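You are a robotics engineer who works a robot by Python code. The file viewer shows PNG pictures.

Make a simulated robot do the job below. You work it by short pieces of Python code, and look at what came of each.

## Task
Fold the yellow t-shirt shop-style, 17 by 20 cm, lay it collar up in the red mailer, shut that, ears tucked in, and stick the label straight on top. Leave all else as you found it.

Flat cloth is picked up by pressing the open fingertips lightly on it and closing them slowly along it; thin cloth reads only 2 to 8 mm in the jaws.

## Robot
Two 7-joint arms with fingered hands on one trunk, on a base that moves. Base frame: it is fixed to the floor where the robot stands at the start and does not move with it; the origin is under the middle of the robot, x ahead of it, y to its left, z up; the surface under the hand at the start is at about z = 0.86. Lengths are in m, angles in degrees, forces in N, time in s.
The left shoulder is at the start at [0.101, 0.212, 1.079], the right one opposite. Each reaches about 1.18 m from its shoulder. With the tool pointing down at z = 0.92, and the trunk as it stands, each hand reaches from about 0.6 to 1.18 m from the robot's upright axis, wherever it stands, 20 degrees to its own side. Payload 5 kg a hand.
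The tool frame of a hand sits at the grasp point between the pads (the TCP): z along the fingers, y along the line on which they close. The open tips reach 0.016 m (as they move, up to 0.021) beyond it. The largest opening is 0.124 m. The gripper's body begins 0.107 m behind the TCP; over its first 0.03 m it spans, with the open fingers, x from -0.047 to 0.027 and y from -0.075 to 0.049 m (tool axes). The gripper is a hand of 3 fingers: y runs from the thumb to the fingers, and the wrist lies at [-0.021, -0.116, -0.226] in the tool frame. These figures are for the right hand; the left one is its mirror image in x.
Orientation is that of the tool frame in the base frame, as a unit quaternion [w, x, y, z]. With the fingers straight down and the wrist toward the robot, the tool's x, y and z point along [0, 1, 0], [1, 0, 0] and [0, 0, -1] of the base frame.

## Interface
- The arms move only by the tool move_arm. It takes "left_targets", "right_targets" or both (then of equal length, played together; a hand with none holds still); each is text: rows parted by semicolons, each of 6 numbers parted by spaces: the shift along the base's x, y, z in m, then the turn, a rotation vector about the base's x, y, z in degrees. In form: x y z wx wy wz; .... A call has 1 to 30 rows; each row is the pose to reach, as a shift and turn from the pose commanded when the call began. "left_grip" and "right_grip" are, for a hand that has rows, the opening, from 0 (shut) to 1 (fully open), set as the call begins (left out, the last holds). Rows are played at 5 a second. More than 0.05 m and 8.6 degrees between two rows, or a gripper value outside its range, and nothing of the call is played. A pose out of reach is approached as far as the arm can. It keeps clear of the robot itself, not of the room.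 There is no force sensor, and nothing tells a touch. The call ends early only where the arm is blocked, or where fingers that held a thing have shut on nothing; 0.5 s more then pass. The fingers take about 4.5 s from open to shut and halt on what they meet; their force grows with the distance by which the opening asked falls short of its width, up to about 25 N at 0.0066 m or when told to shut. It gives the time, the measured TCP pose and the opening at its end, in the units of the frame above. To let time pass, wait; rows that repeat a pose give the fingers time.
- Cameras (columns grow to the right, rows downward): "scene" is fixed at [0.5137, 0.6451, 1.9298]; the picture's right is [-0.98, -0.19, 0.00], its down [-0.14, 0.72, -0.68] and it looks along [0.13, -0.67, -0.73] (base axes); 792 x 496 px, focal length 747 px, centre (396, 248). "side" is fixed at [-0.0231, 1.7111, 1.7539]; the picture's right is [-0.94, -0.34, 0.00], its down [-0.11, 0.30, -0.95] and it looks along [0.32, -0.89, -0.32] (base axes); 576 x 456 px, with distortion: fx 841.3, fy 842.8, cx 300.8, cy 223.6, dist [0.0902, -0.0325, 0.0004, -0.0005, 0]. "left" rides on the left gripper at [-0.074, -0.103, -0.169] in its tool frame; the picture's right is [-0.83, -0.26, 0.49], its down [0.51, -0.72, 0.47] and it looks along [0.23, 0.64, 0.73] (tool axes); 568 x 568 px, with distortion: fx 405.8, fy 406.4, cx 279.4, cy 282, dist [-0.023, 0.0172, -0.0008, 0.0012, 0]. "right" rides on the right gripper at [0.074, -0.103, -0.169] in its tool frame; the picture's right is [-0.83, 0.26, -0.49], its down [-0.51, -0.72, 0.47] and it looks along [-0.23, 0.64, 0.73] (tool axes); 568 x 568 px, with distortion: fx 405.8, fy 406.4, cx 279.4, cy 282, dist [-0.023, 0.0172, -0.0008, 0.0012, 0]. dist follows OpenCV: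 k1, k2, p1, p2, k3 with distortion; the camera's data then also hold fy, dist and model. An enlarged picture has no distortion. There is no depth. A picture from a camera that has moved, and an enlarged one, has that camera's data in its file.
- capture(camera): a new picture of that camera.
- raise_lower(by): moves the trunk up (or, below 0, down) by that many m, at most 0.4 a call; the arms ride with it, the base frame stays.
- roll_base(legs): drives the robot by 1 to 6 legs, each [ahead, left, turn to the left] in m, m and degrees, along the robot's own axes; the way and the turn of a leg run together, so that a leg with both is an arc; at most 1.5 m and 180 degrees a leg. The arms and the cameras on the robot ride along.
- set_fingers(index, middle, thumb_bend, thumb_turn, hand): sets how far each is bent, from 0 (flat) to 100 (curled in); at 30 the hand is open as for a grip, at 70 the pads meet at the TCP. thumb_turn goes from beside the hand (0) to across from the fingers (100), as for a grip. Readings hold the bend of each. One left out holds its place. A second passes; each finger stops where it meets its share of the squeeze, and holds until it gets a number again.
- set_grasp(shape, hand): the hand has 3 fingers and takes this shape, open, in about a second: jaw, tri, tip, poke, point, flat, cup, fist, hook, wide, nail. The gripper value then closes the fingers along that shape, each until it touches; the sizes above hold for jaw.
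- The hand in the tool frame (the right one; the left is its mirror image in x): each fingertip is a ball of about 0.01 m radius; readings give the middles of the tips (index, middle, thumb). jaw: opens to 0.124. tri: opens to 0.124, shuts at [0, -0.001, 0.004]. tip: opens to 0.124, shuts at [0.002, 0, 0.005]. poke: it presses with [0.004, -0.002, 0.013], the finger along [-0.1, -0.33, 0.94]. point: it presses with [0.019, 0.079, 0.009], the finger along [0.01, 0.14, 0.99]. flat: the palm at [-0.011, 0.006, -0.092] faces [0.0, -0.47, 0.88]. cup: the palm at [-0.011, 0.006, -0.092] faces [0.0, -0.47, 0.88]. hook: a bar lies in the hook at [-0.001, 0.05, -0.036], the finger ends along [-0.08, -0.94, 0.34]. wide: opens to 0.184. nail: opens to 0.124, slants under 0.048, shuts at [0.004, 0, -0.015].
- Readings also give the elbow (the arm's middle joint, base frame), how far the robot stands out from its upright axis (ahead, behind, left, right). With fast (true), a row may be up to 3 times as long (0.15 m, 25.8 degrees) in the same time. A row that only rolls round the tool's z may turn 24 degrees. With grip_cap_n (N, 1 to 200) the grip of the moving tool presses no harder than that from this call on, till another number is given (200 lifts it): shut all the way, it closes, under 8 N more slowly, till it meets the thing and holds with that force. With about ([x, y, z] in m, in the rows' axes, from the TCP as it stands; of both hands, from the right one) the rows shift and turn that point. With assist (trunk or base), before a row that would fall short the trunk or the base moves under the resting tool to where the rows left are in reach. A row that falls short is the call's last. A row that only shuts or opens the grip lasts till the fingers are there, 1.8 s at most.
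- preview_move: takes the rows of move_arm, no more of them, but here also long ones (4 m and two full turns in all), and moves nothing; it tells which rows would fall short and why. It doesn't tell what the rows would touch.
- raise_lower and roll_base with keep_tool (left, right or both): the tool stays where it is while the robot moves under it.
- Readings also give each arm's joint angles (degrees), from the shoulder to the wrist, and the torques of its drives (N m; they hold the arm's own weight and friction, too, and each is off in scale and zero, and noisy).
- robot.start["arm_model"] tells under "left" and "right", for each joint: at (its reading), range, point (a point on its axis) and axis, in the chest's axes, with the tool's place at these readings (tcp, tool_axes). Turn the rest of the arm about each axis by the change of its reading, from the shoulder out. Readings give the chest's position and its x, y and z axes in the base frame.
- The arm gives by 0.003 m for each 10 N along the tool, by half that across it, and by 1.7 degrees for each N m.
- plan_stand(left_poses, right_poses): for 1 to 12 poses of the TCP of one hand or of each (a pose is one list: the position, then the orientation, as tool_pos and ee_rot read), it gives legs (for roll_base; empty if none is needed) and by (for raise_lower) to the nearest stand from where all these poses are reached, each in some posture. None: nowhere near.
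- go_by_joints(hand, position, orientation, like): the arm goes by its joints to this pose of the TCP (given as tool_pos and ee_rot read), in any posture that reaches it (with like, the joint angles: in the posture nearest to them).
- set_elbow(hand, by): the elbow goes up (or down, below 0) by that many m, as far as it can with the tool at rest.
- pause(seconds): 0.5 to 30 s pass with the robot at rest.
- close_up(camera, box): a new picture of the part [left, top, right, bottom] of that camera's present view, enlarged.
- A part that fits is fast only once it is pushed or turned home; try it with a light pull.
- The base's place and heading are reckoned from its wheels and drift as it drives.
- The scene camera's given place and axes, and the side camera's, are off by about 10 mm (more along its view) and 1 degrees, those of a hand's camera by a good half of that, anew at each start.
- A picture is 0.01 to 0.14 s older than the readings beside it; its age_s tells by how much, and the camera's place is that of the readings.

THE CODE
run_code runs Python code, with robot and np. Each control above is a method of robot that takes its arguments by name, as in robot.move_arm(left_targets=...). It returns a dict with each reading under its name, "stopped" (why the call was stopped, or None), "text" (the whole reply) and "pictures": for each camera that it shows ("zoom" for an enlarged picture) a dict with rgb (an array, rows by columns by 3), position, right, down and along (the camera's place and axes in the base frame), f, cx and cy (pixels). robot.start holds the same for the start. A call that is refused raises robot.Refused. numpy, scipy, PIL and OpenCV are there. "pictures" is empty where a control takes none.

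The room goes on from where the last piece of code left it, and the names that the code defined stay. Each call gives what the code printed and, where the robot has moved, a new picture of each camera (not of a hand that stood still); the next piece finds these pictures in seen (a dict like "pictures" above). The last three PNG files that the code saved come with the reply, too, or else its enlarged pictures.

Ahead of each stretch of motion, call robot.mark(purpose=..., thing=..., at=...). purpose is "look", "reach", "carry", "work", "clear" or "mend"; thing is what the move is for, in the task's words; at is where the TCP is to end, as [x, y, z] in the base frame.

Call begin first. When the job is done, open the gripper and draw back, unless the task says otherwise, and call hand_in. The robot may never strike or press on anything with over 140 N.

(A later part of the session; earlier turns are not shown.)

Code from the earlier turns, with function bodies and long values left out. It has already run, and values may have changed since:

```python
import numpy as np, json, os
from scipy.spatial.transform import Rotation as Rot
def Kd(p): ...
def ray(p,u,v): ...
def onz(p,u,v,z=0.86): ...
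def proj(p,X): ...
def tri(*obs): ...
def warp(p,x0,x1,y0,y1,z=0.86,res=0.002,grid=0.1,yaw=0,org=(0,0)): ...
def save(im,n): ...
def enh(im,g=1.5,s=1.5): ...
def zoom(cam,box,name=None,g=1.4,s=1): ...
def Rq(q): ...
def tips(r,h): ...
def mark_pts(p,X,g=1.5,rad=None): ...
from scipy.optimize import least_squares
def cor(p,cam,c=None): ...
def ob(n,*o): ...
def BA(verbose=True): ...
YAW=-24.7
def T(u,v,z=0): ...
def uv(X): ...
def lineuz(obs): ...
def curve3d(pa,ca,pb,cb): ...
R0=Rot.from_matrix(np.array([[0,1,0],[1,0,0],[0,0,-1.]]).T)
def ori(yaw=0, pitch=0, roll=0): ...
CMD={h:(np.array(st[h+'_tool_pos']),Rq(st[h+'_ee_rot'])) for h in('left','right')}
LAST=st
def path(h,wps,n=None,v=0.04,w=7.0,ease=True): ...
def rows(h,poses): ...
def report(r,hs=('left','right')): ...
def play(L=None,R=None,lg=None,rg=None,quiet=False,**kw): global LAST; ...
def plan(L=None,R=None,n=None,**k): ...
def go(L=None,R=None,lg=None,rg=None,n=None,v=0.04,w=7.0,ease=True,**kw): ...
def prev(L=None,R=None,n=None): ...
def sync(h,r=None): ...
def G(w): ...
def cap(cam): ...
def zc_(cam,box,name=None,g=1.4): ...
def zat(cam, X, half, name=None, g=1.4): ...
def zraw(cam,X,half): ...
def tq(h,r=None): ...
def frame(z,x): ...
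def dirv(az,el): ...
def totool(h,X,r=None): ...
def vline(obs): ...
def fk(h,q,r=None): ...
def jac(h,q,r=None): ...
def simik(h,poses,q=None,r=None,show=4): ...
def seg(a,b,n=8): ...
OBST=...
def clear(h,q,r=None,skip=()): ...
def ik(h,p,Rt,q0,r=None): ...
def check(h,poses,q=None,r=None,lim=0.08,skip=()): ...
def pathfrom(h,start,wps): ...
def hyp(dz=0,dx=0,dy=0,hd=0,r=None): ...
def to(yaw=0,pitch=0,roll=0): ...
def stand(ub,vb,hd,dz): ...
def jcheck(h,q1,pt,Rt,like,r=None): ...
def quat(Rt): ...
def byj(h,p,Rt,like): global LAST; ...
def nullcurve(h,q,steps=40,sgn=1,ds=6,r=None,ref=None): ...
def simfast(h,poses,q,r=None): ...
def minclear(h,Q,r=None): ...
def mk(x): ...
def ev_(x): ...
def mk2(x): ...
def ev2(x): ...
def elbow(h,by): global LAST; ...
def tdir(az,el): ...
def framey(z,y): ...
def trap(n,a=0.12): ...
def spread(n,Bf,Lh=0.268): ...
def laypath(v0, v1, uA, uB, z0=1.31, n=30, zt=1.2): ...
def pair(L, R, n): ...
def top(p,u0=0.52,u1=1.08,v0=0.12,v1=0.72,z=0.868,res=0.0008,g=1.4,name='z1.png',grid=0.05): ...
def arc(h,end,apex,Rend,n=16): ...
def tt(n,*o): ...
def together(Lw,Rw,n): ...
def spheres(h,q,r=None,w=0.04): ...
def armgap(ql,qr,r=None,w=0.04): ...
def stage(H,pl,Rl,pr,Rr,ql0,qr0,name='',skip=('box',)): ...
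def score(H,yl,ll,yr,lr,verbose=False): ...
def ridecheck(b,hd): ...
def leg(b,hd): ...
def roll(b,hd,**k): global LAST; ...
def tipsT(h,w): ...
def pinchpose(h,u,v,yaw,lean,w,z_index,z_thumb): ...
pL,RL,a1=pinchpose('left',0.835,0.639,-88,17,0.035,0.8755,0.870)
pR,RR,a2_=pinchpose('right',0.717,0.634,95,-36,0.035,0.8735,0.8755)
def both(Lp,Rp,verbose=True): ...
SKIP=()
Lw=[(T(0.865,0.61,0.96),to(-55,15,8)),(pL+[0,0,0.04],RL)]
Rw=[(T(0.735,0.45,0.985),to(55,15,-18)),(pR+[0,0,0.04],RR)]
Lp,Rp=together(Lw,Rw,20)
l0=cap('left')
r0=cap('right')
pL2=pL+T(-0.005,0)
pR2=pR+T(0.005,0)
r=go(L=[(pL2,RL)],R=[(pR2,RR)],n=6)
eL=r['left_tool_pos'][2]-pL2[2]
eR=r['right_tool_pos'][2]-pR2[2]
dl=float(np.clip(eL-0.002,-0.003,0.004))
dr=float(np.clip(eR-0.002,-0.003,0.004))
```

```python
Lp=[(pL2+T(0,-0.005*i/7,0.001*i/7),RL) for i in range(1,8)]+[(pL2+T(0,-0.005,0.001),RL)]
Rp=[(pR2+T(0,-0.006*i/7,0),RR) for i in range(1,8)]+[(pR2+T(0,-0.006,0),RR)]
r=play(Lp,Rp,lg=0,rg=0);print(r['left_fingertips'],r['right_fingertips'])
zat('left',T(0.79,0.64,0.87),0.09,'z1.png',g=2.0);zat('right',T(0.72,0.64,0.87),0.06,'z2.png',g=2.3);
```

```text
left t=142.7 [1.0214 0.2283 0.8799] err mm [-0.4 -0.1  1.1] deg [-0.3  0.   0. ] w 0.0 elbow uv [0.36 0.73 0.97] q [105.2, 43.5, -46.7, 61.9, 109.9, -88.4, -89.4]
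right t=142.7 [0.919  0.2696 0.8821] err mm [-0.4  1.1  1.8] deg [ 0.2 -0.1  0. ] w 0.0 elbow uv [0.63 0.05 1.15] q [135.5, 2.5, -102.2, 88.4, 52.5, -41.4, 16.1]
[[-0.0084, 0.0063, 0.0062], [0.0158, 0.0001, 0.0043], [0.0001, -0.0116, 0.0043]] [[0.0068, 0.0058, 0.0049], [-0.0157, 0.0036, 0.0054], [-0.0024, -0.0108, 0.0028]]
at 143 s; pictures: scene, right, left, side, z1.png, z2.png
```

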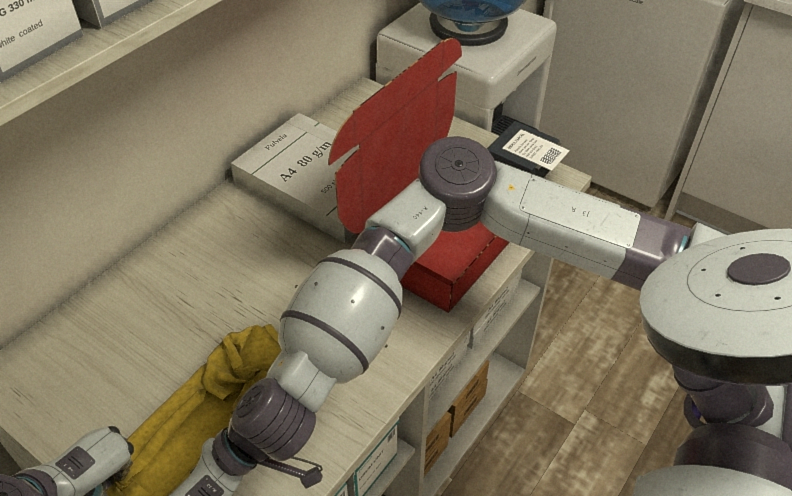

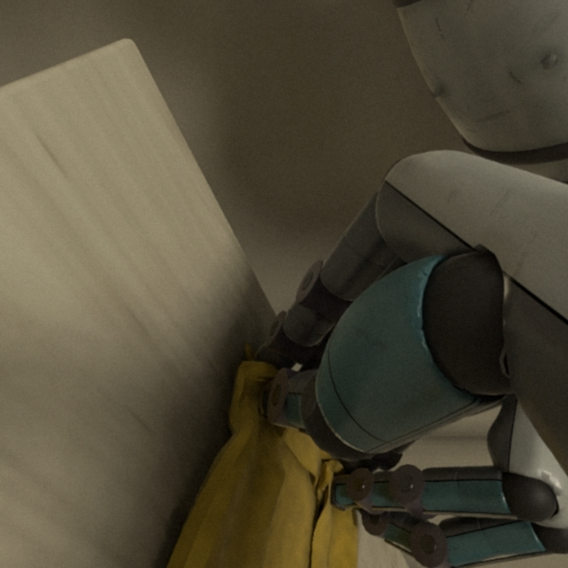

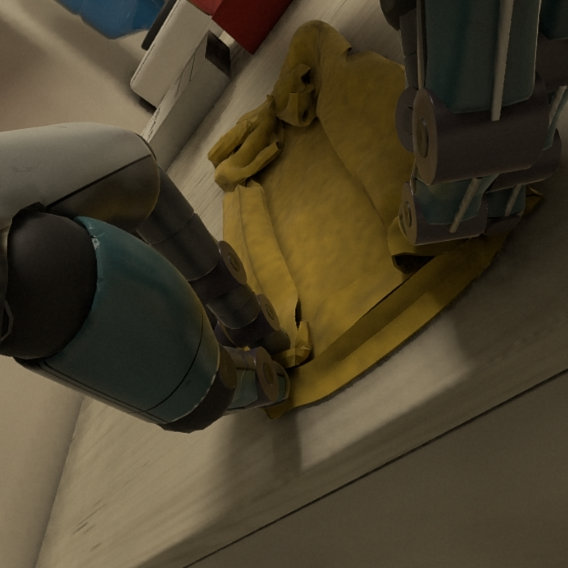

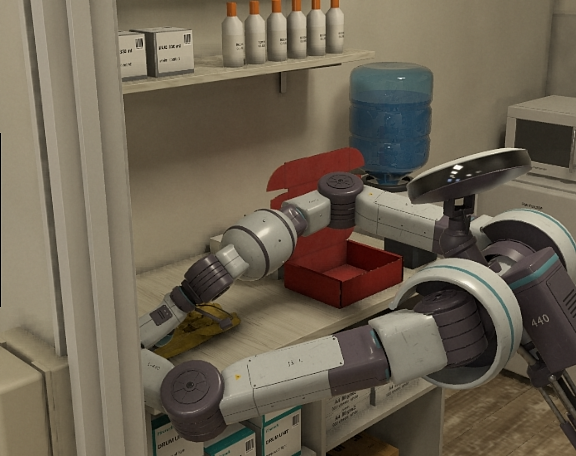

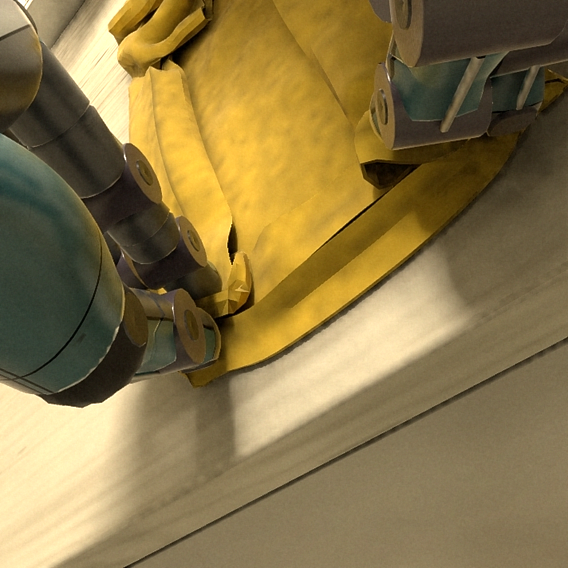

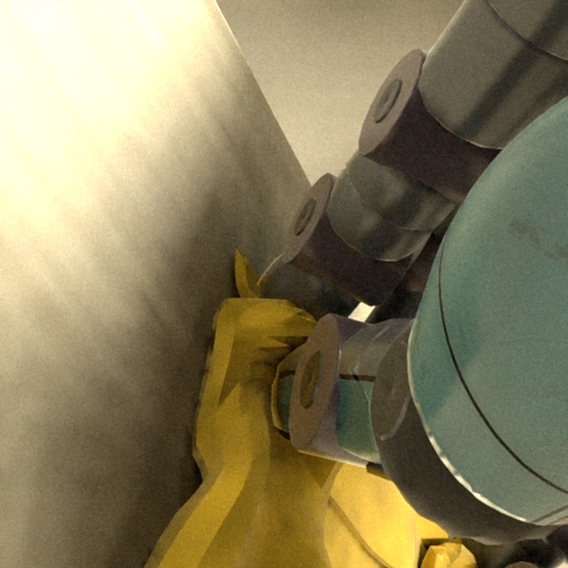

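```python
pLe,RLe,_=pinchpose('left',0.862,0.347,-85,17,0.05,0.905,0.911)
pRe,RRe,_=pinchpose('right',0.752,0.342,88,-34,0.05,0.904,0.900)
print(uv(pLe),uv(pRe))
Lp=arc('left',uv(pLe),0.105,RLe,n=22);Rp=arc('right',uv(pRe),0.105,RRe,n=22)
if both(Lp,Rp):
    robot.mark(purpose='work',thing='fold the hem of the yellow t-shirt up to the shoulders',at=list(pLe))
    r=play(Lp,Rp)
    s1=zc_('scene',[120,240,400,460],'z2.png');top(s1,name='z1.png',z=0.87)
```

```text
[0.8649 0.3466 0.9131] [0.7533 0.3416 0.9077]
left q [112.  30. -58.  82.  92. -77. -56.] err 0.000 margin 25 (J6) {}
right q [ 137.   38. -102.  117.   49.  -42.   18.] err 0.000 margin 25 (J1) {}
gap (0.053, 'fore', 'hand') clear 0.066 every row is in reach
left t=147.6 [ 0.9306 -0.0464  0.9136] err mm [-0.1  0.1  0.5] deg [ 0.1 -0.3  0. ] w 0.0 elbow uv [0.44 0.65 0.99] q [111.6, 30.5, -58.3, 82.7, 91.7, -77.1, -56.3]
right t=147.6 [ 0.8268 -0.0049  0.9085] err mm [-0.3 -0.5  0.8] deg [-0.4  0.   0.3] w 0.0 elbow uv [ 0.61 -0.24  1.15] q [138.3, 37.4, -102.5, 117.5, 49.6, -41.2, 17.7]
at 148 s; pictures: scene, right, left, side, z2.png, z1.png
```

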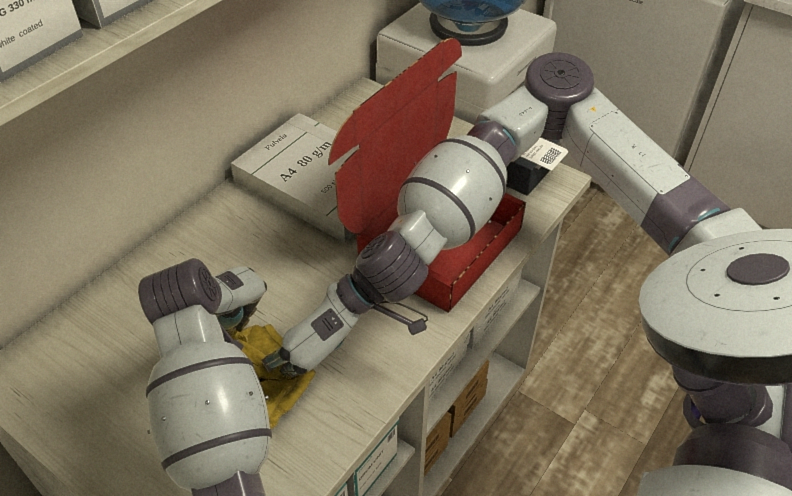

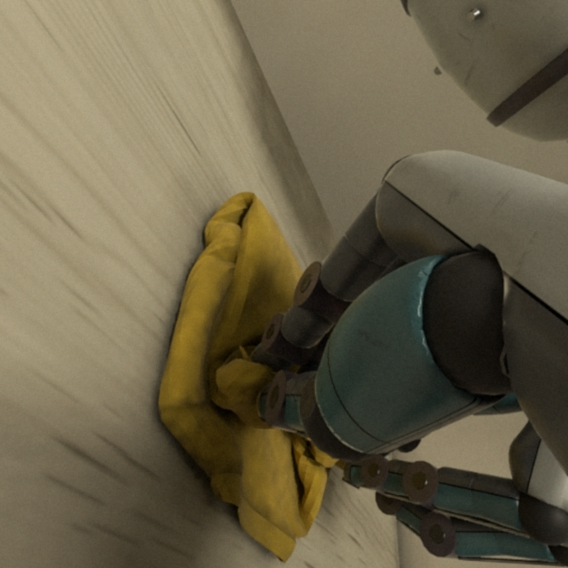

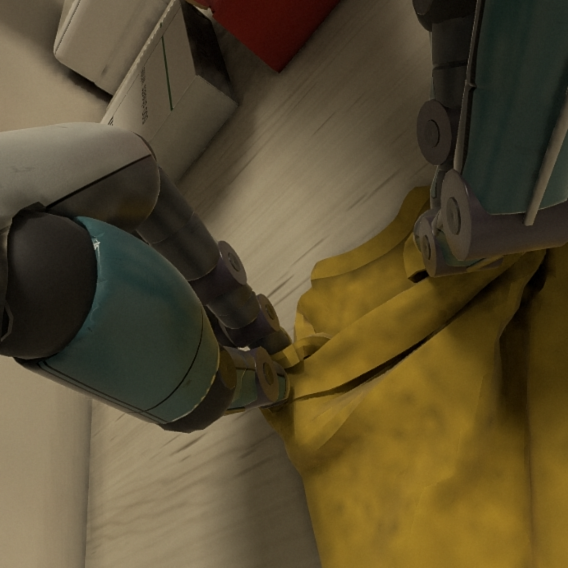

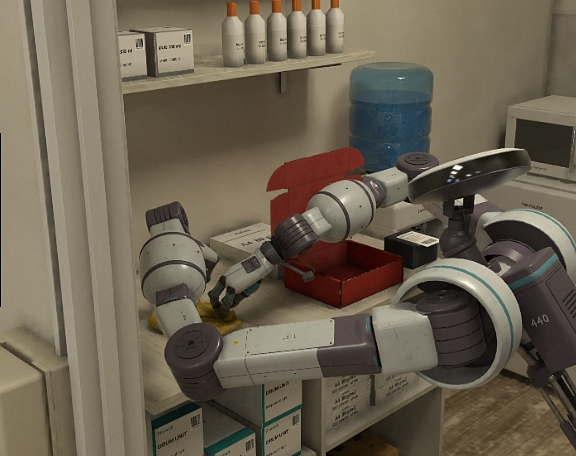

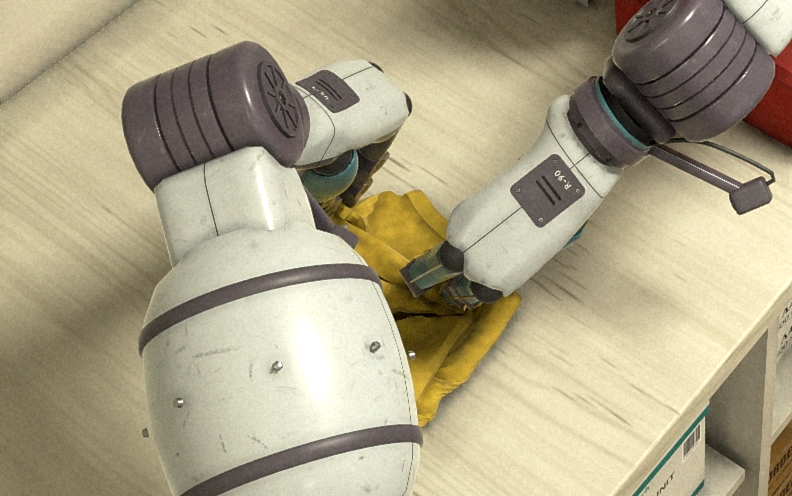

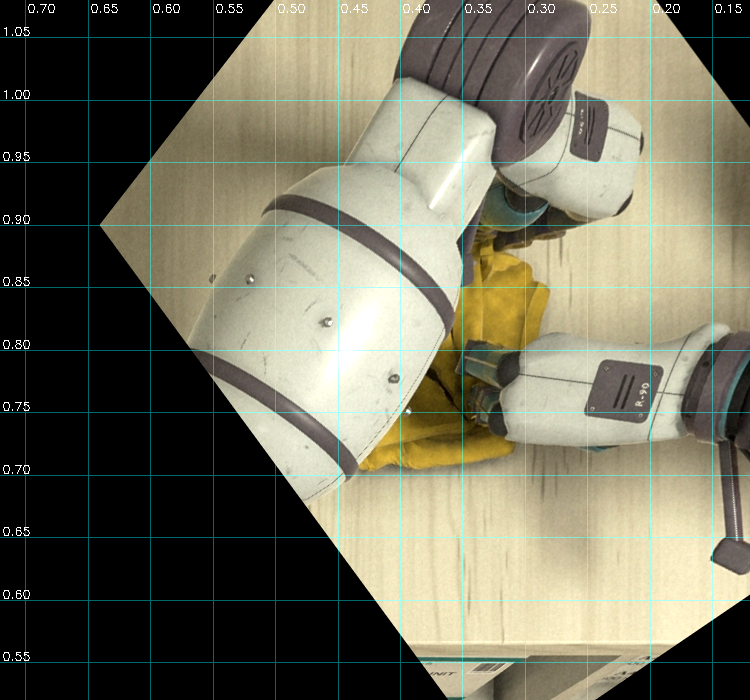

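```python
import inspect
from PIL import Image
pl=cap('left'); pr=cap('right'); ps=cap('scene'); pd=cap('side')
Image.fromarray(pl['rgb']).resize((1136,1136),Image.LANCZOS).save('z1.png')
Image.fromarray(pr['rgb']).resize((1136,1136),Image.LANCZOS).save('z2.png')
Image.fromarray(ps['rgb']).resize((1584,992),Image.LANCZOS).save('z3.png')
print({k:(v if k not in('text','pictures') else '') for k,v in LAST.items()})
```

```text
{'stopped': None, 'text': '', 'time': 147.6, 'left_tool_pos': [0.9306, -0.0464, 0.9136], 'left_ee_rot': [0.013, 0.974, -0.171, 0.15], 'left_width': 0.0, 'left_shape': 'jaw', 'left_bend': [68.0, 72.0, 70.0, 100.0], 'left_fingertips': [[-0.0084, 0.0063, 0.0062], [0.0158, 0.0001, 0.0043], [0.0001, -0.0116, 0.0043]], 'left_joint angles': [111.6, 30.5, -58.3, 82.7, 91.7, -77.1, -56.3], 'left_joint torques': [47.12, 3.37, 16.04, 4.98, 1.16, 0.78, 0.08], 'left_elbow': [0.675, 0.4062, 0.9871], 'right_tool_pos': [0.8268, -0.0049, 0.9085], 'right_ee_rot': [0.301, 0.238, 0.923, 0.0], 'right_width': 0.0, 'right_shape': 'jaw', 'right_bend': [70.0, 71.0, 70.0, 100.0], 'right_fingertips': [[0.0097, 0.0046, 0.0048], [-0.0155, 0.0017, 0.0051], [-0.0022, -0.012, 0.0044]], 'right_joint angles': [138.3, 37.4, -102.5, 117.5, 49.6, -41.2, 17.7], 'right_joint torques': [36.79, -2.88, 18.95, -2.5, -0.56, 0.84, 0.04], 'right_elbow': [0.455, -0.4689, 1.153], "left joints allow a turn about the tool's z of": [130.0, -110.0], "right joints allow a turn about the tool's z of": [100.0, -140.0], 'trunk travel left (down, up)': [-0.267, 0.296], 'robot x, y, heading': [0.0773, 0.1008, -12.9], 'stands out': [0.9, 0.3, 0.52, 0.56], 'chest position': [0.1578, 0.0832, 1.0907], 'chest axes': [[0.7843, -0.1748, -0.5953], [0.2176, 0.976, 0.0002], [0.581, -0.1297, 0.8035]], 'pictures': ''}
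at 149 s; pictures: z1.png, z2.png, z3.png
```

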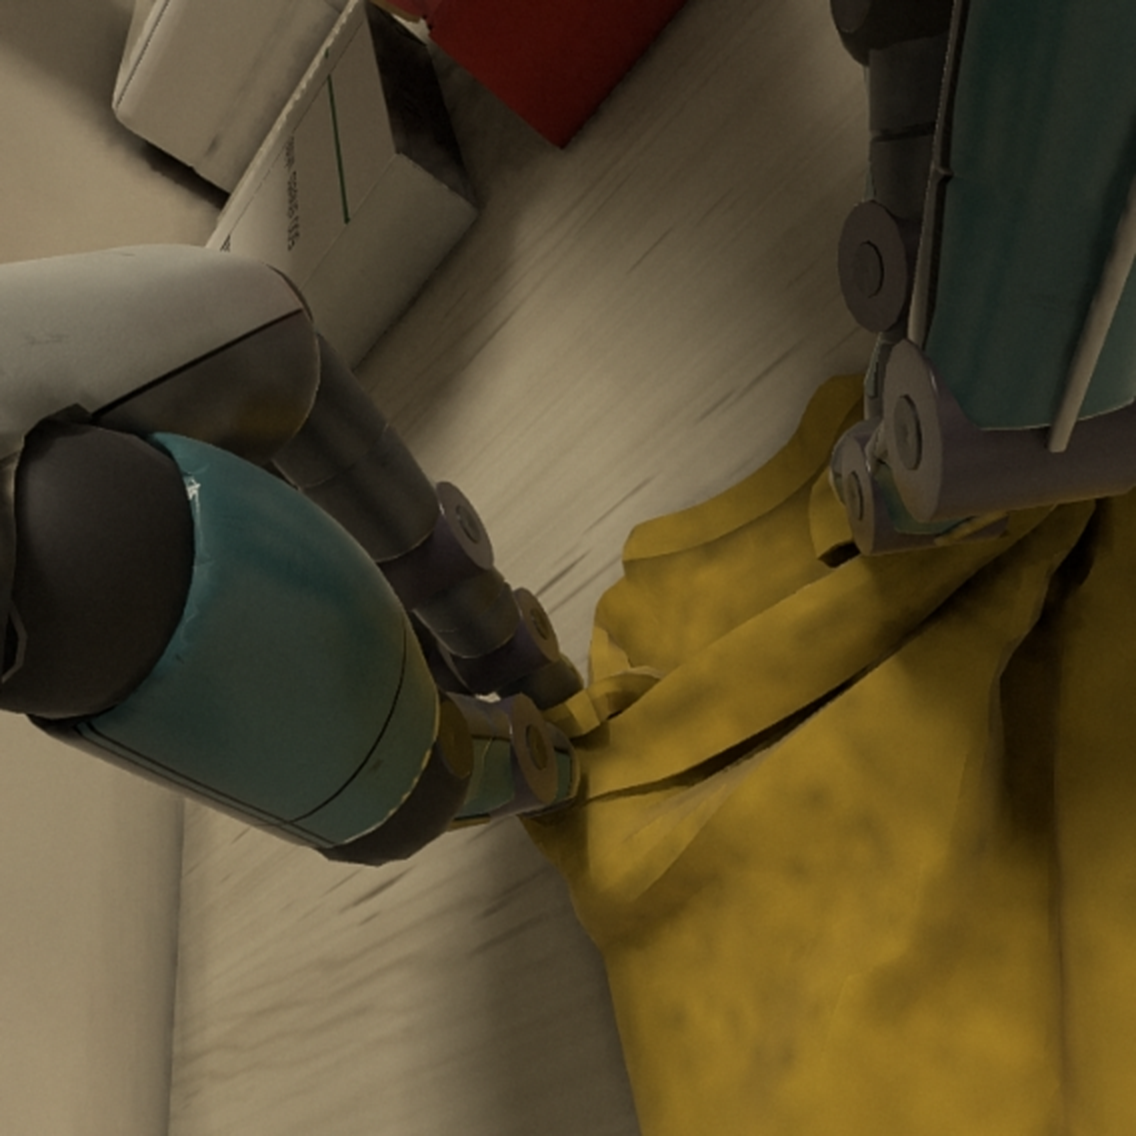

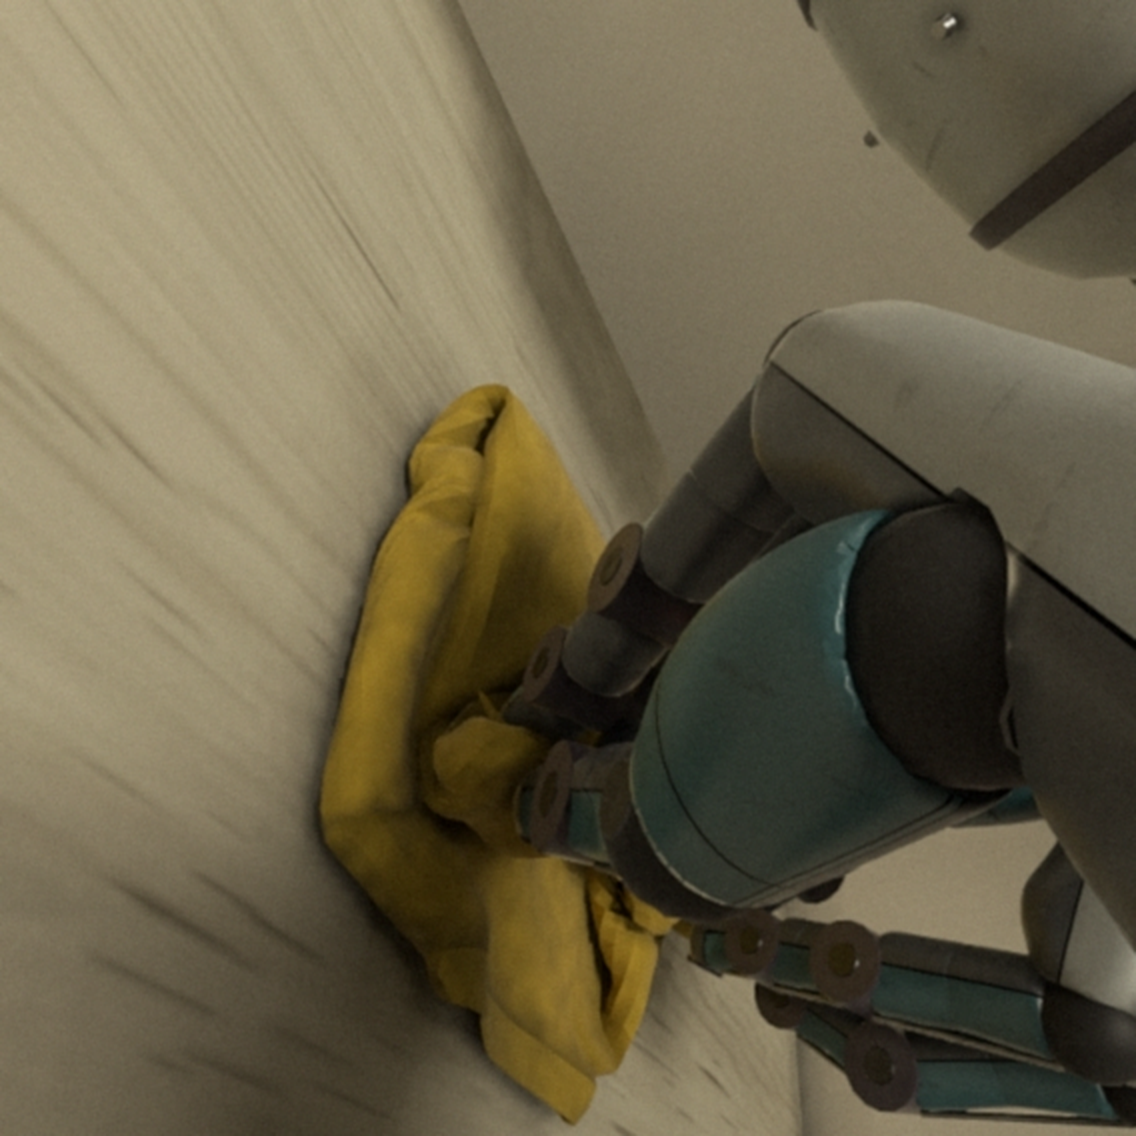

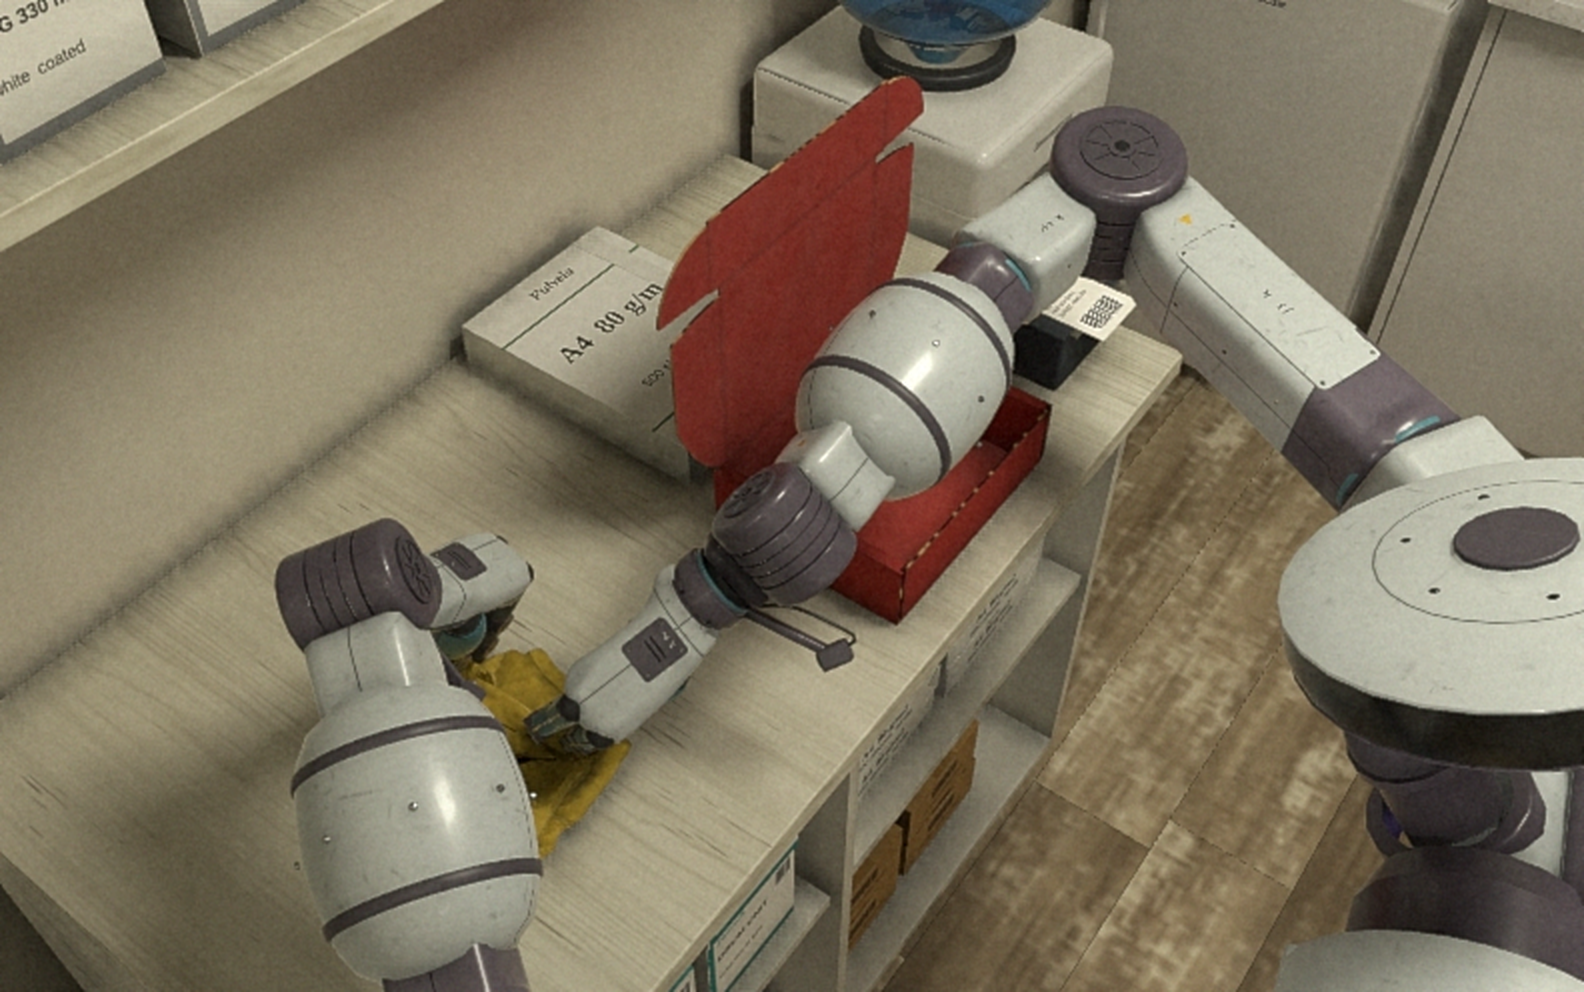

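```python
pz=zat('side',T(0.80,0.39,0.89),0.2,'z1.png')
top(pr,0.62,0.98,0.22,0.58,z=0.872,res=0.0004,name='z2.png',grid=0.02)
top(pl,0.62,0.98,0.22,0.58,z=0.875,res=0.0004,name='z3.png',grid=0.02)
```

```text
at 149 s; pictures: z1.png, z2.png, z3.png
```

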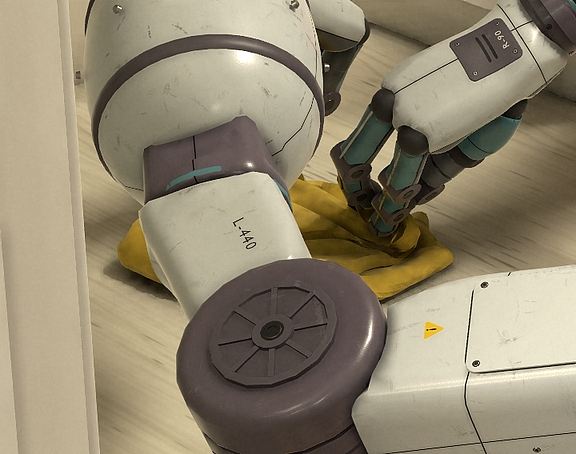

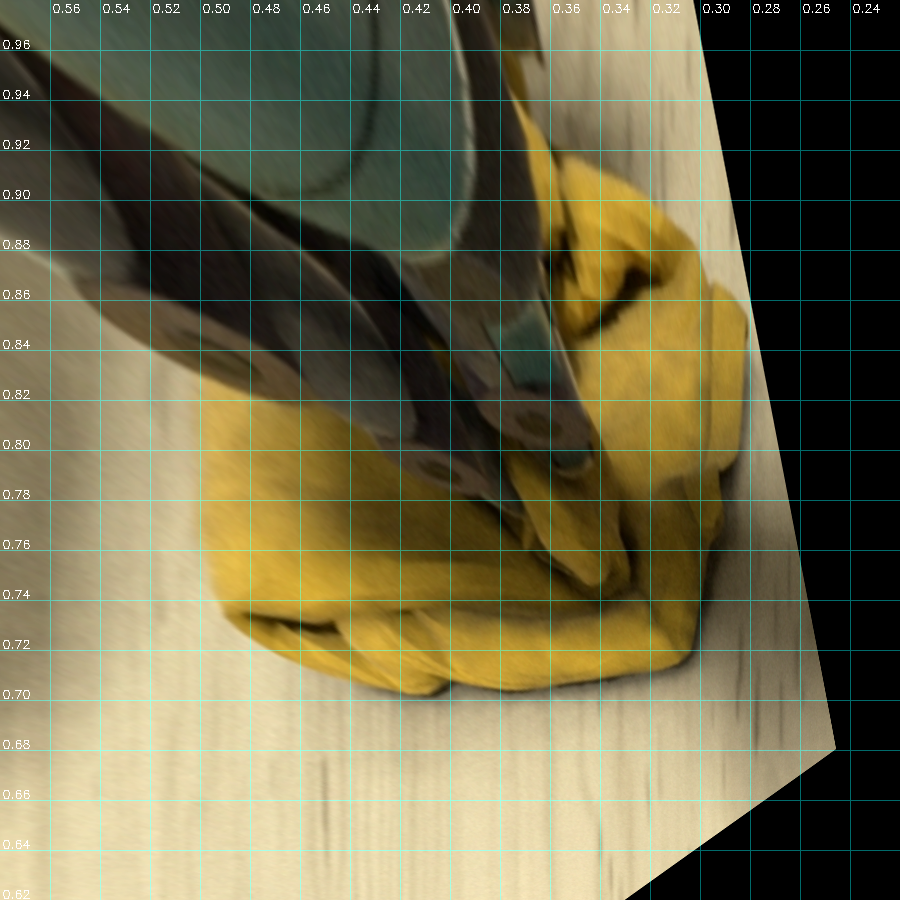

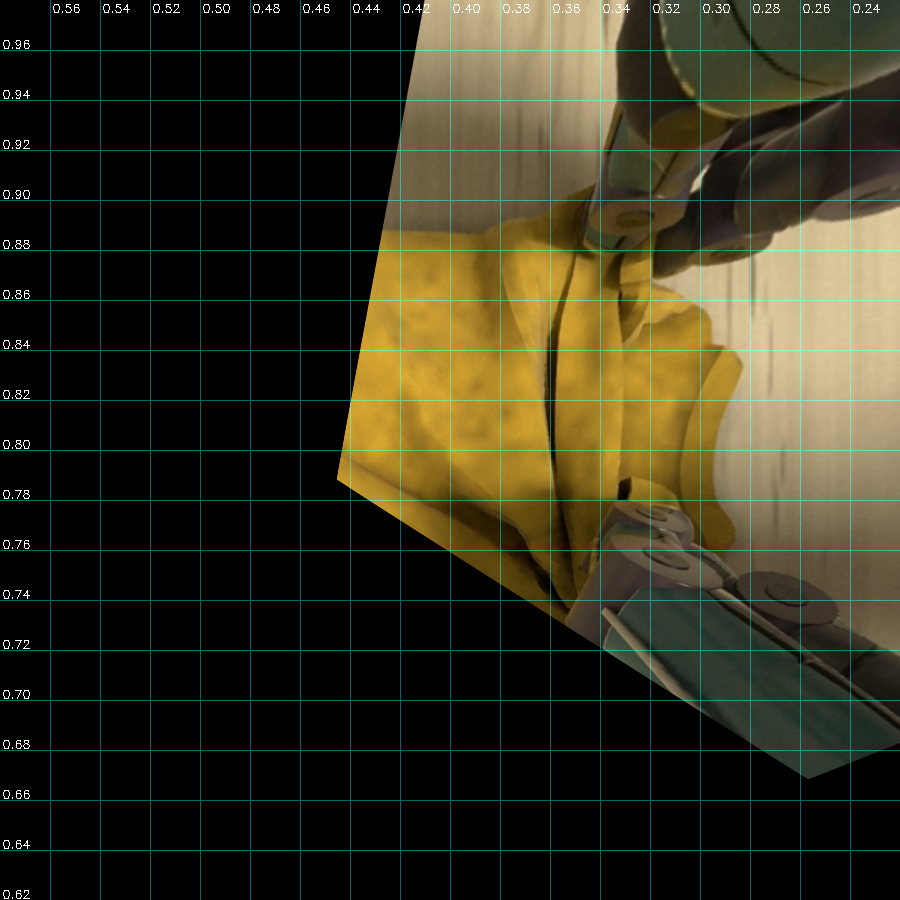

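```python
pz=zat('side',T(0.80,0.48,0.88),0.07,'z1.png')
pr2=zc_('right',[150,170,350,370],'z2.png')
for (x,y) in [(490,385),(505,388),(560,470),(600,535),(410,480),(325,820)]:
    print((x,y),[np.round(uv(onz(pr,x/2,y/2,z)),3) for z in (0.865,0.875,0.885,0.895)])
print(uv(pr['position']), uv(pd['position']))
pl2=zc_('left',[250,170,568,488],'z3.png')
```

```text
(490, 385) [array([0.732, 0.493, 0.865]), array([0.722, 0.473, 0.875]), array([0.711, 0.452, 0.885]), array([0.7  , 0.432, 0.895])]
(505, 388) [array([0.741, 0.503, 0.865]), array([0.73 , 0.482, 0.875]), array([0.718, 0.461, 0.885]), array([0.707, 0.439, 0.895])]
(560, 470) [array([0.791, 0.511, 0.865]), array([0.776, 0.489, 0.875]), array([0.761, 0.467, 0.885]), array([0.745, 0.445, 0.895])]
(600, 535) [array([0.837, 0.515, 0.865]), array([0.818, 0.493, 0.875]), array([0.799, 0.471, 0.885]), array([0.78 , 0.448, 0.895])]
(410, 480) [array([0.712, 0.414, 0.865]), array([0.703, 0.4  , 0.875]), array([0.694, 0.386, 0.885]), array([0.685, 0.372, 0.895])]
(325, 820) [array([0.725, 0.312, 0.865]), array([0.715, 0.306, 0.875]), array([0.704, 0.3  , 0.885]), array([0.694, 0.294, 0.895])]
[0.5977 0.236  0.9906] [-0.7422  1.5553  1.7571]
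at 149 s; pictures: z1.png, z2.png, z3.png
```

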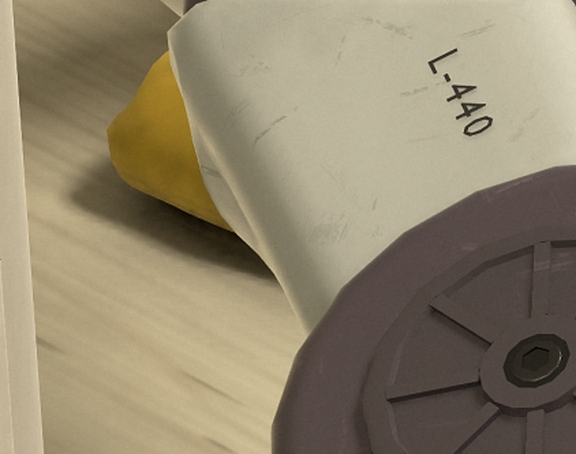

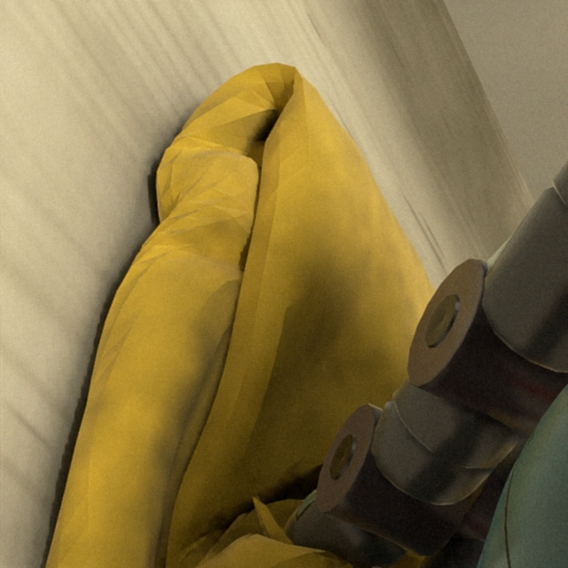

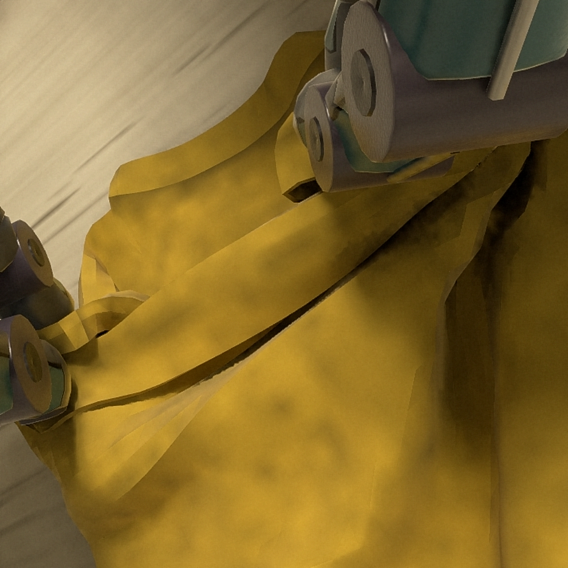

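```python
for (x,y) in [(108,132),(118,175),(230,228),(168,52)]:
    print((x,y),[np.round(uv(onz(pz,x,y,z)),3) for z in (0.865,0.875,0.885,0.895)])
for h in ('left','right'):
    print(h, [np.round(uv(t),3) for t in tips(LAST,h)], np.round(uv(CMD[h][0]),4))
print(OBST)
print(pinchpose('left',0.862,0.32,-85,17,0.055,0.875,0.882))
```

```text
(108, 132) [array([0.906, 0.46 , 0.865]), array([0.887, 0.472, 0.875]), array([0.869, 0.484, 0.885]), array([0.851, 0.497, 0.895])]
(118, 175) [array([0.883, 0.473, 0.865]), array([0.865, 0.485, 0.875]), array([0.846, 0.497, 0.885]), array([0.828, 0.509, 0.895])]
(230, 228) [array([0.837, 0.472, 0.865]), array([0.82 , 0.484, 0.875]), array([0.802, 0.496, 0.885]), array([0.784, 0.508, 0.895])]
(168, 52) [array([0.936, 0.42 , 0.865]), array([0.917, 0.433, 0.875]), array([0.898, 0.445, 0.885]), array([0.879, 0.458, 0.895])]
left [array([0.859, 0.34 , 0.905]), array([0.881, 0.348, 0.914]), array([0.865, 0.358, 0.91 ])] [0.8649 0.3466 0.9131]
right [array([0.748, 0.347, 0.9  ]), array([0.769, 0.342, 0.913]), array([0.757, 0.329, 0.904])] [0.7533 0.3416 0.9077]
{'lid': ([0.811, -0.26, 0.86], [0.819, 0.132, 1.185]), 'box': ([0.61, -0.197, 0.86], [0.82, 0.068, 0.937]), 'wall': ([0.15, 0.915, 0], [2, 2, 3]), 'back': ([1.21, -2, 0], [2, 2, 3]), 'shelf': ([0.905, -0.45, 1.42], [1.3, 0.8, 1.7]), 'table': ([0.565, -0.425, 0.0], [1.21, 0.71, 0.845]), 'disp': ([0.61, -0.41, 0.86], [0.83, -0.28, 0.94]), 'a4': ([0.87, -0.18, 0.86], [1.18, 0.045, 0.92]), 'cooler': ([0.78, -0.9, 0], [1.2, -0.42, 1.5]), 'lid2': ([0.811, -0.23, 0.86], [0.819, 0.095, 1.217])}
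(array([ 0.9193, -0.0711,  0.8835]), Rotation.from_matrix(array([[ 0.8969, -0.3369,  0.2866],
                            [-0.3321, -0.9409, -0.0669],
                            [ 0.2922, -0.0352, -0.9557]])), np.float64(-2.0173495407545903))
at 149 s; pictures: none, as the robot has not moved
```

```python
pL,RLg,tl=pinchpose('left',0.860,0.324,-85,17,0.055,0.870,0.877)
pR,RRg,tr=pinchpose('right',0.749,0.324,88,-34,0.055,0.879,0.872)
print(np.round(uv(pL),4),tl,np.round(uv(pR),4),tr)
Lw=[(T(0.863,0.333,0.902),RLg)]
Rw=[(T(0.750,0.331,0.900),RRg)]
Lp,Rp=together(Lw,Rw,4)
both(Lp+[(pL,RLg)],Rp+[(pR,RRg)])
```

```text
[0.8629 0.3236 0.8785] -2.017349540754593 [0.7503 0.3234 0.8812] 10.35929797663895
left q [110.  29. -60.  84.  89. -75. -55.] err 0.000 margin 38 (J6) {}
right q [ 135.   40. -102.  120.   44.  -40.   20.] err 0.000 margin 24 (J4) {}
gap (0.052, 'cam', 'hand') clear 0.073 every row is in reach
at 149 s; pictures: scene, side
```

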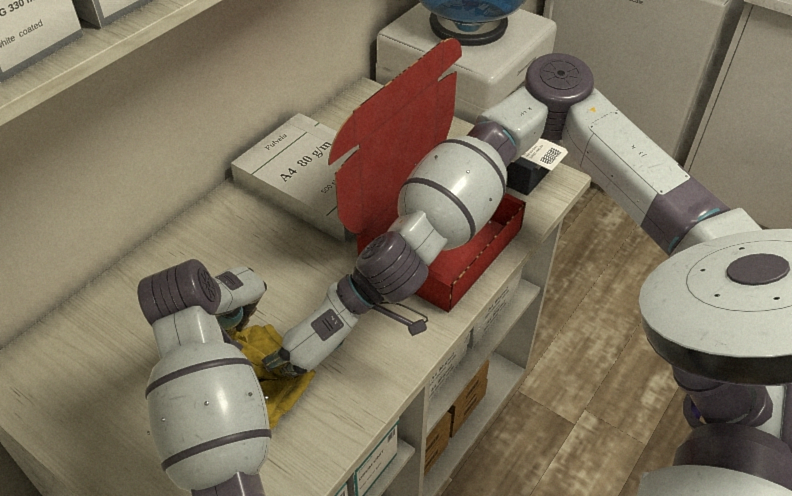

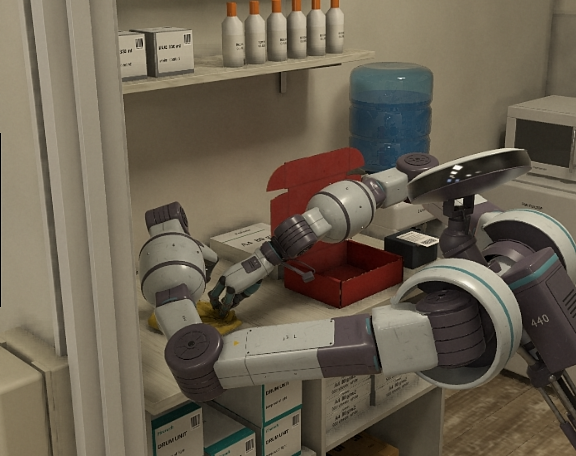

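```python
robot.mark(purpose="work",thing="yellow t-shirt",at=list(map(float,Rw[0][0])))
play(Lp,Rp)
robot.mark(purpose="reach",thing="yellow t-shirt",at=list(map(float,pR)))
Lp,Rp=together([(pL+[0,0,0.028],RLg)],[(pR+[0,0,0.026],RRg)],9)
play(Lp,Rp,lg=G(0.055),rg=G(0.055))
pl=cap('left'); pr=cap('right')
pl2=zc_('left',[150,130,568,548],'z1.png')
pr2=zc_('right',[110,170,508,568],'z2.png')
zat('scene',T(0.80,0.35,0.89),0.15,'z3.png')
for h in ('left','right'):
    print(h, [np.round(uv(t),3) for t in tips(LAST,h)], LAST[h+'_width'])
```

```text
left t=150.1 [ 0.923  -0.0579  0.9024] err mm [-0.2  0.2  0.4] deg [-0.2 -0.1  0.1] w 0.0 elbow uv [0.45 0.65 0.98] q [110.9, 29.8, -58.8, 83.5, 90.4, -76.3, -55.1]
right t=150.1 [ 0.8192 -0.013   0.9007] err mm [-0.5 -0.3  0.7] deg [-0.2  0.1  0. ] w 0.0 elbow uv [ 0.6  -0.25  1.14] q [136.3, 39.6, -101.7, 119.1, 46.5, -40.4, 19.3]
left t=153.1 [ 0.9193 -0.0668  0.9064] err mm [ 0.1 -0.2 -0.1] deg [-0.2 -0.1  0.1] w 0.0538 elbow uv [0.45 0.64 0.98] q [111.2, 29.1, -58.8, 83.7, 90.0, -76.4, -54.2]
right t=153.1 [ 0.8167 -0.0204  0.9078] err mm [-0.1 -0.7  0.6] deg [-0.1  0.1  0.2] w 0.0554 elbow uv [ 0.6  -0.26  1.14] q [137.1, 40.6, -101.7, 119.6, 47.9, -40.2, 18.3]
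left [array([0.86 , 0.286, 0.898]), array([0.883, 0.288, 0.905]), array([0.861, 0.363, 0.903])] 0.0538
right [array([0.748, 0.361, 0.905]), array([0.768, 0.357, 0.918]), array([0.751, 0.284, 0.898])] 0.0554
at 153 s; pictures: scene, right, left, side, z1.png, z2.png, z3.png
```

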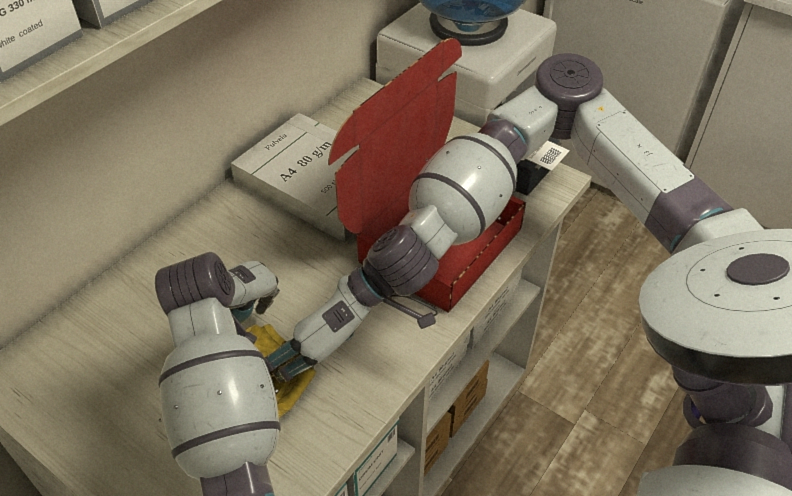

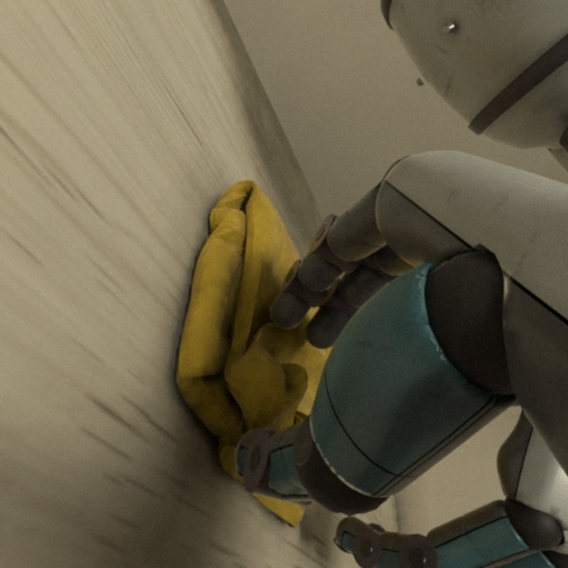

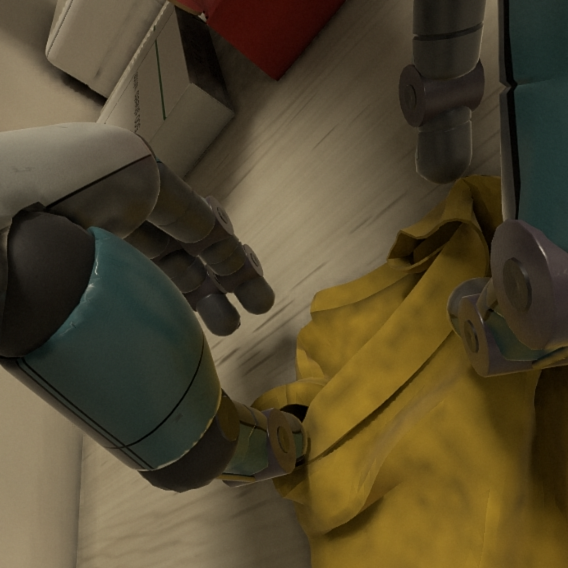

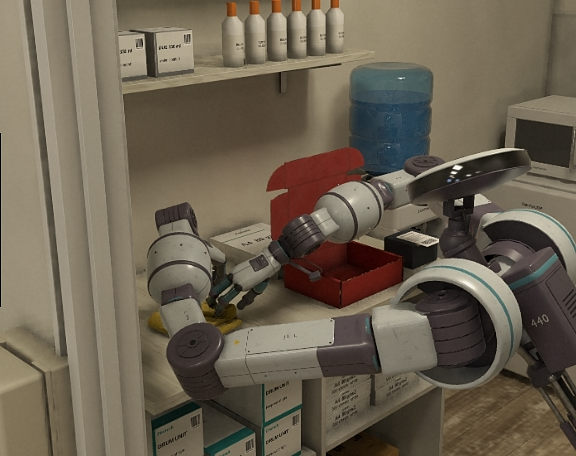

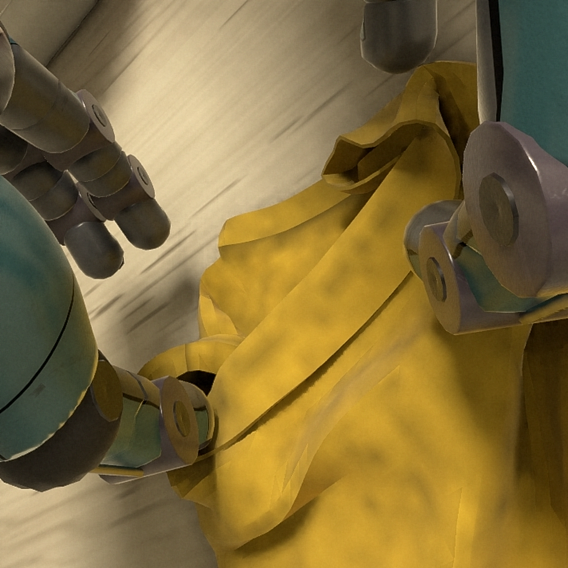

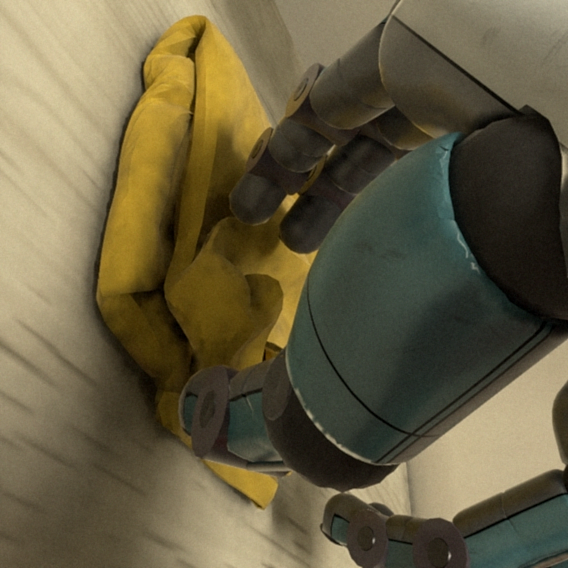

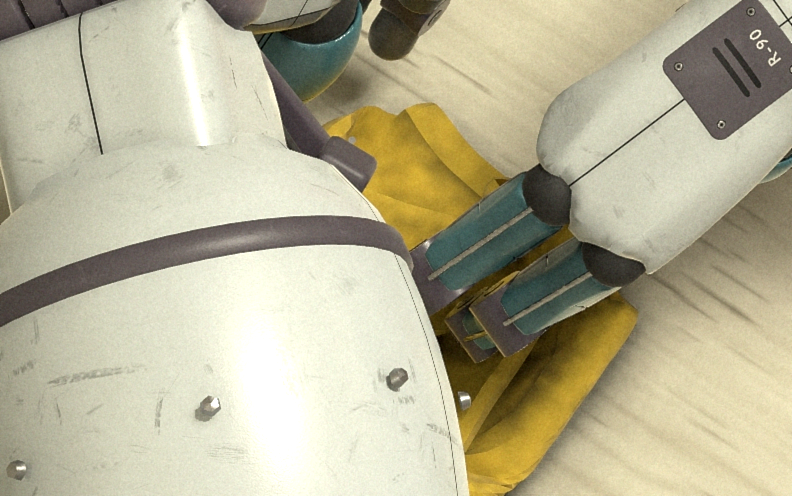

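```python
top(pl,0.66,0.94,0.24,0.52,z=0.880,res=0.0003,name='z1.png',grid=0.02)
top(pr,0.66,0.94,0.24,0.52,z=0.875,res=0.0003,name='z2.png',grid=0.02)
pts=[T(0.860,0.286,0.862),T(0.861,0.363,0.88),T(0.748,0.361,0.885),T(0.751,0.284,0.862)]
a=mark_pts(pl2,pts); 
print(type(a))
try:
    (a if hasattr(a,'save') else Image.fromarray(a)).save('z3.png')
except Exception as e: print(e)
```

```text
<class 'numpy.ndarray'>
at 153 s; pictures: z1.png, z2.png, z3.png
```

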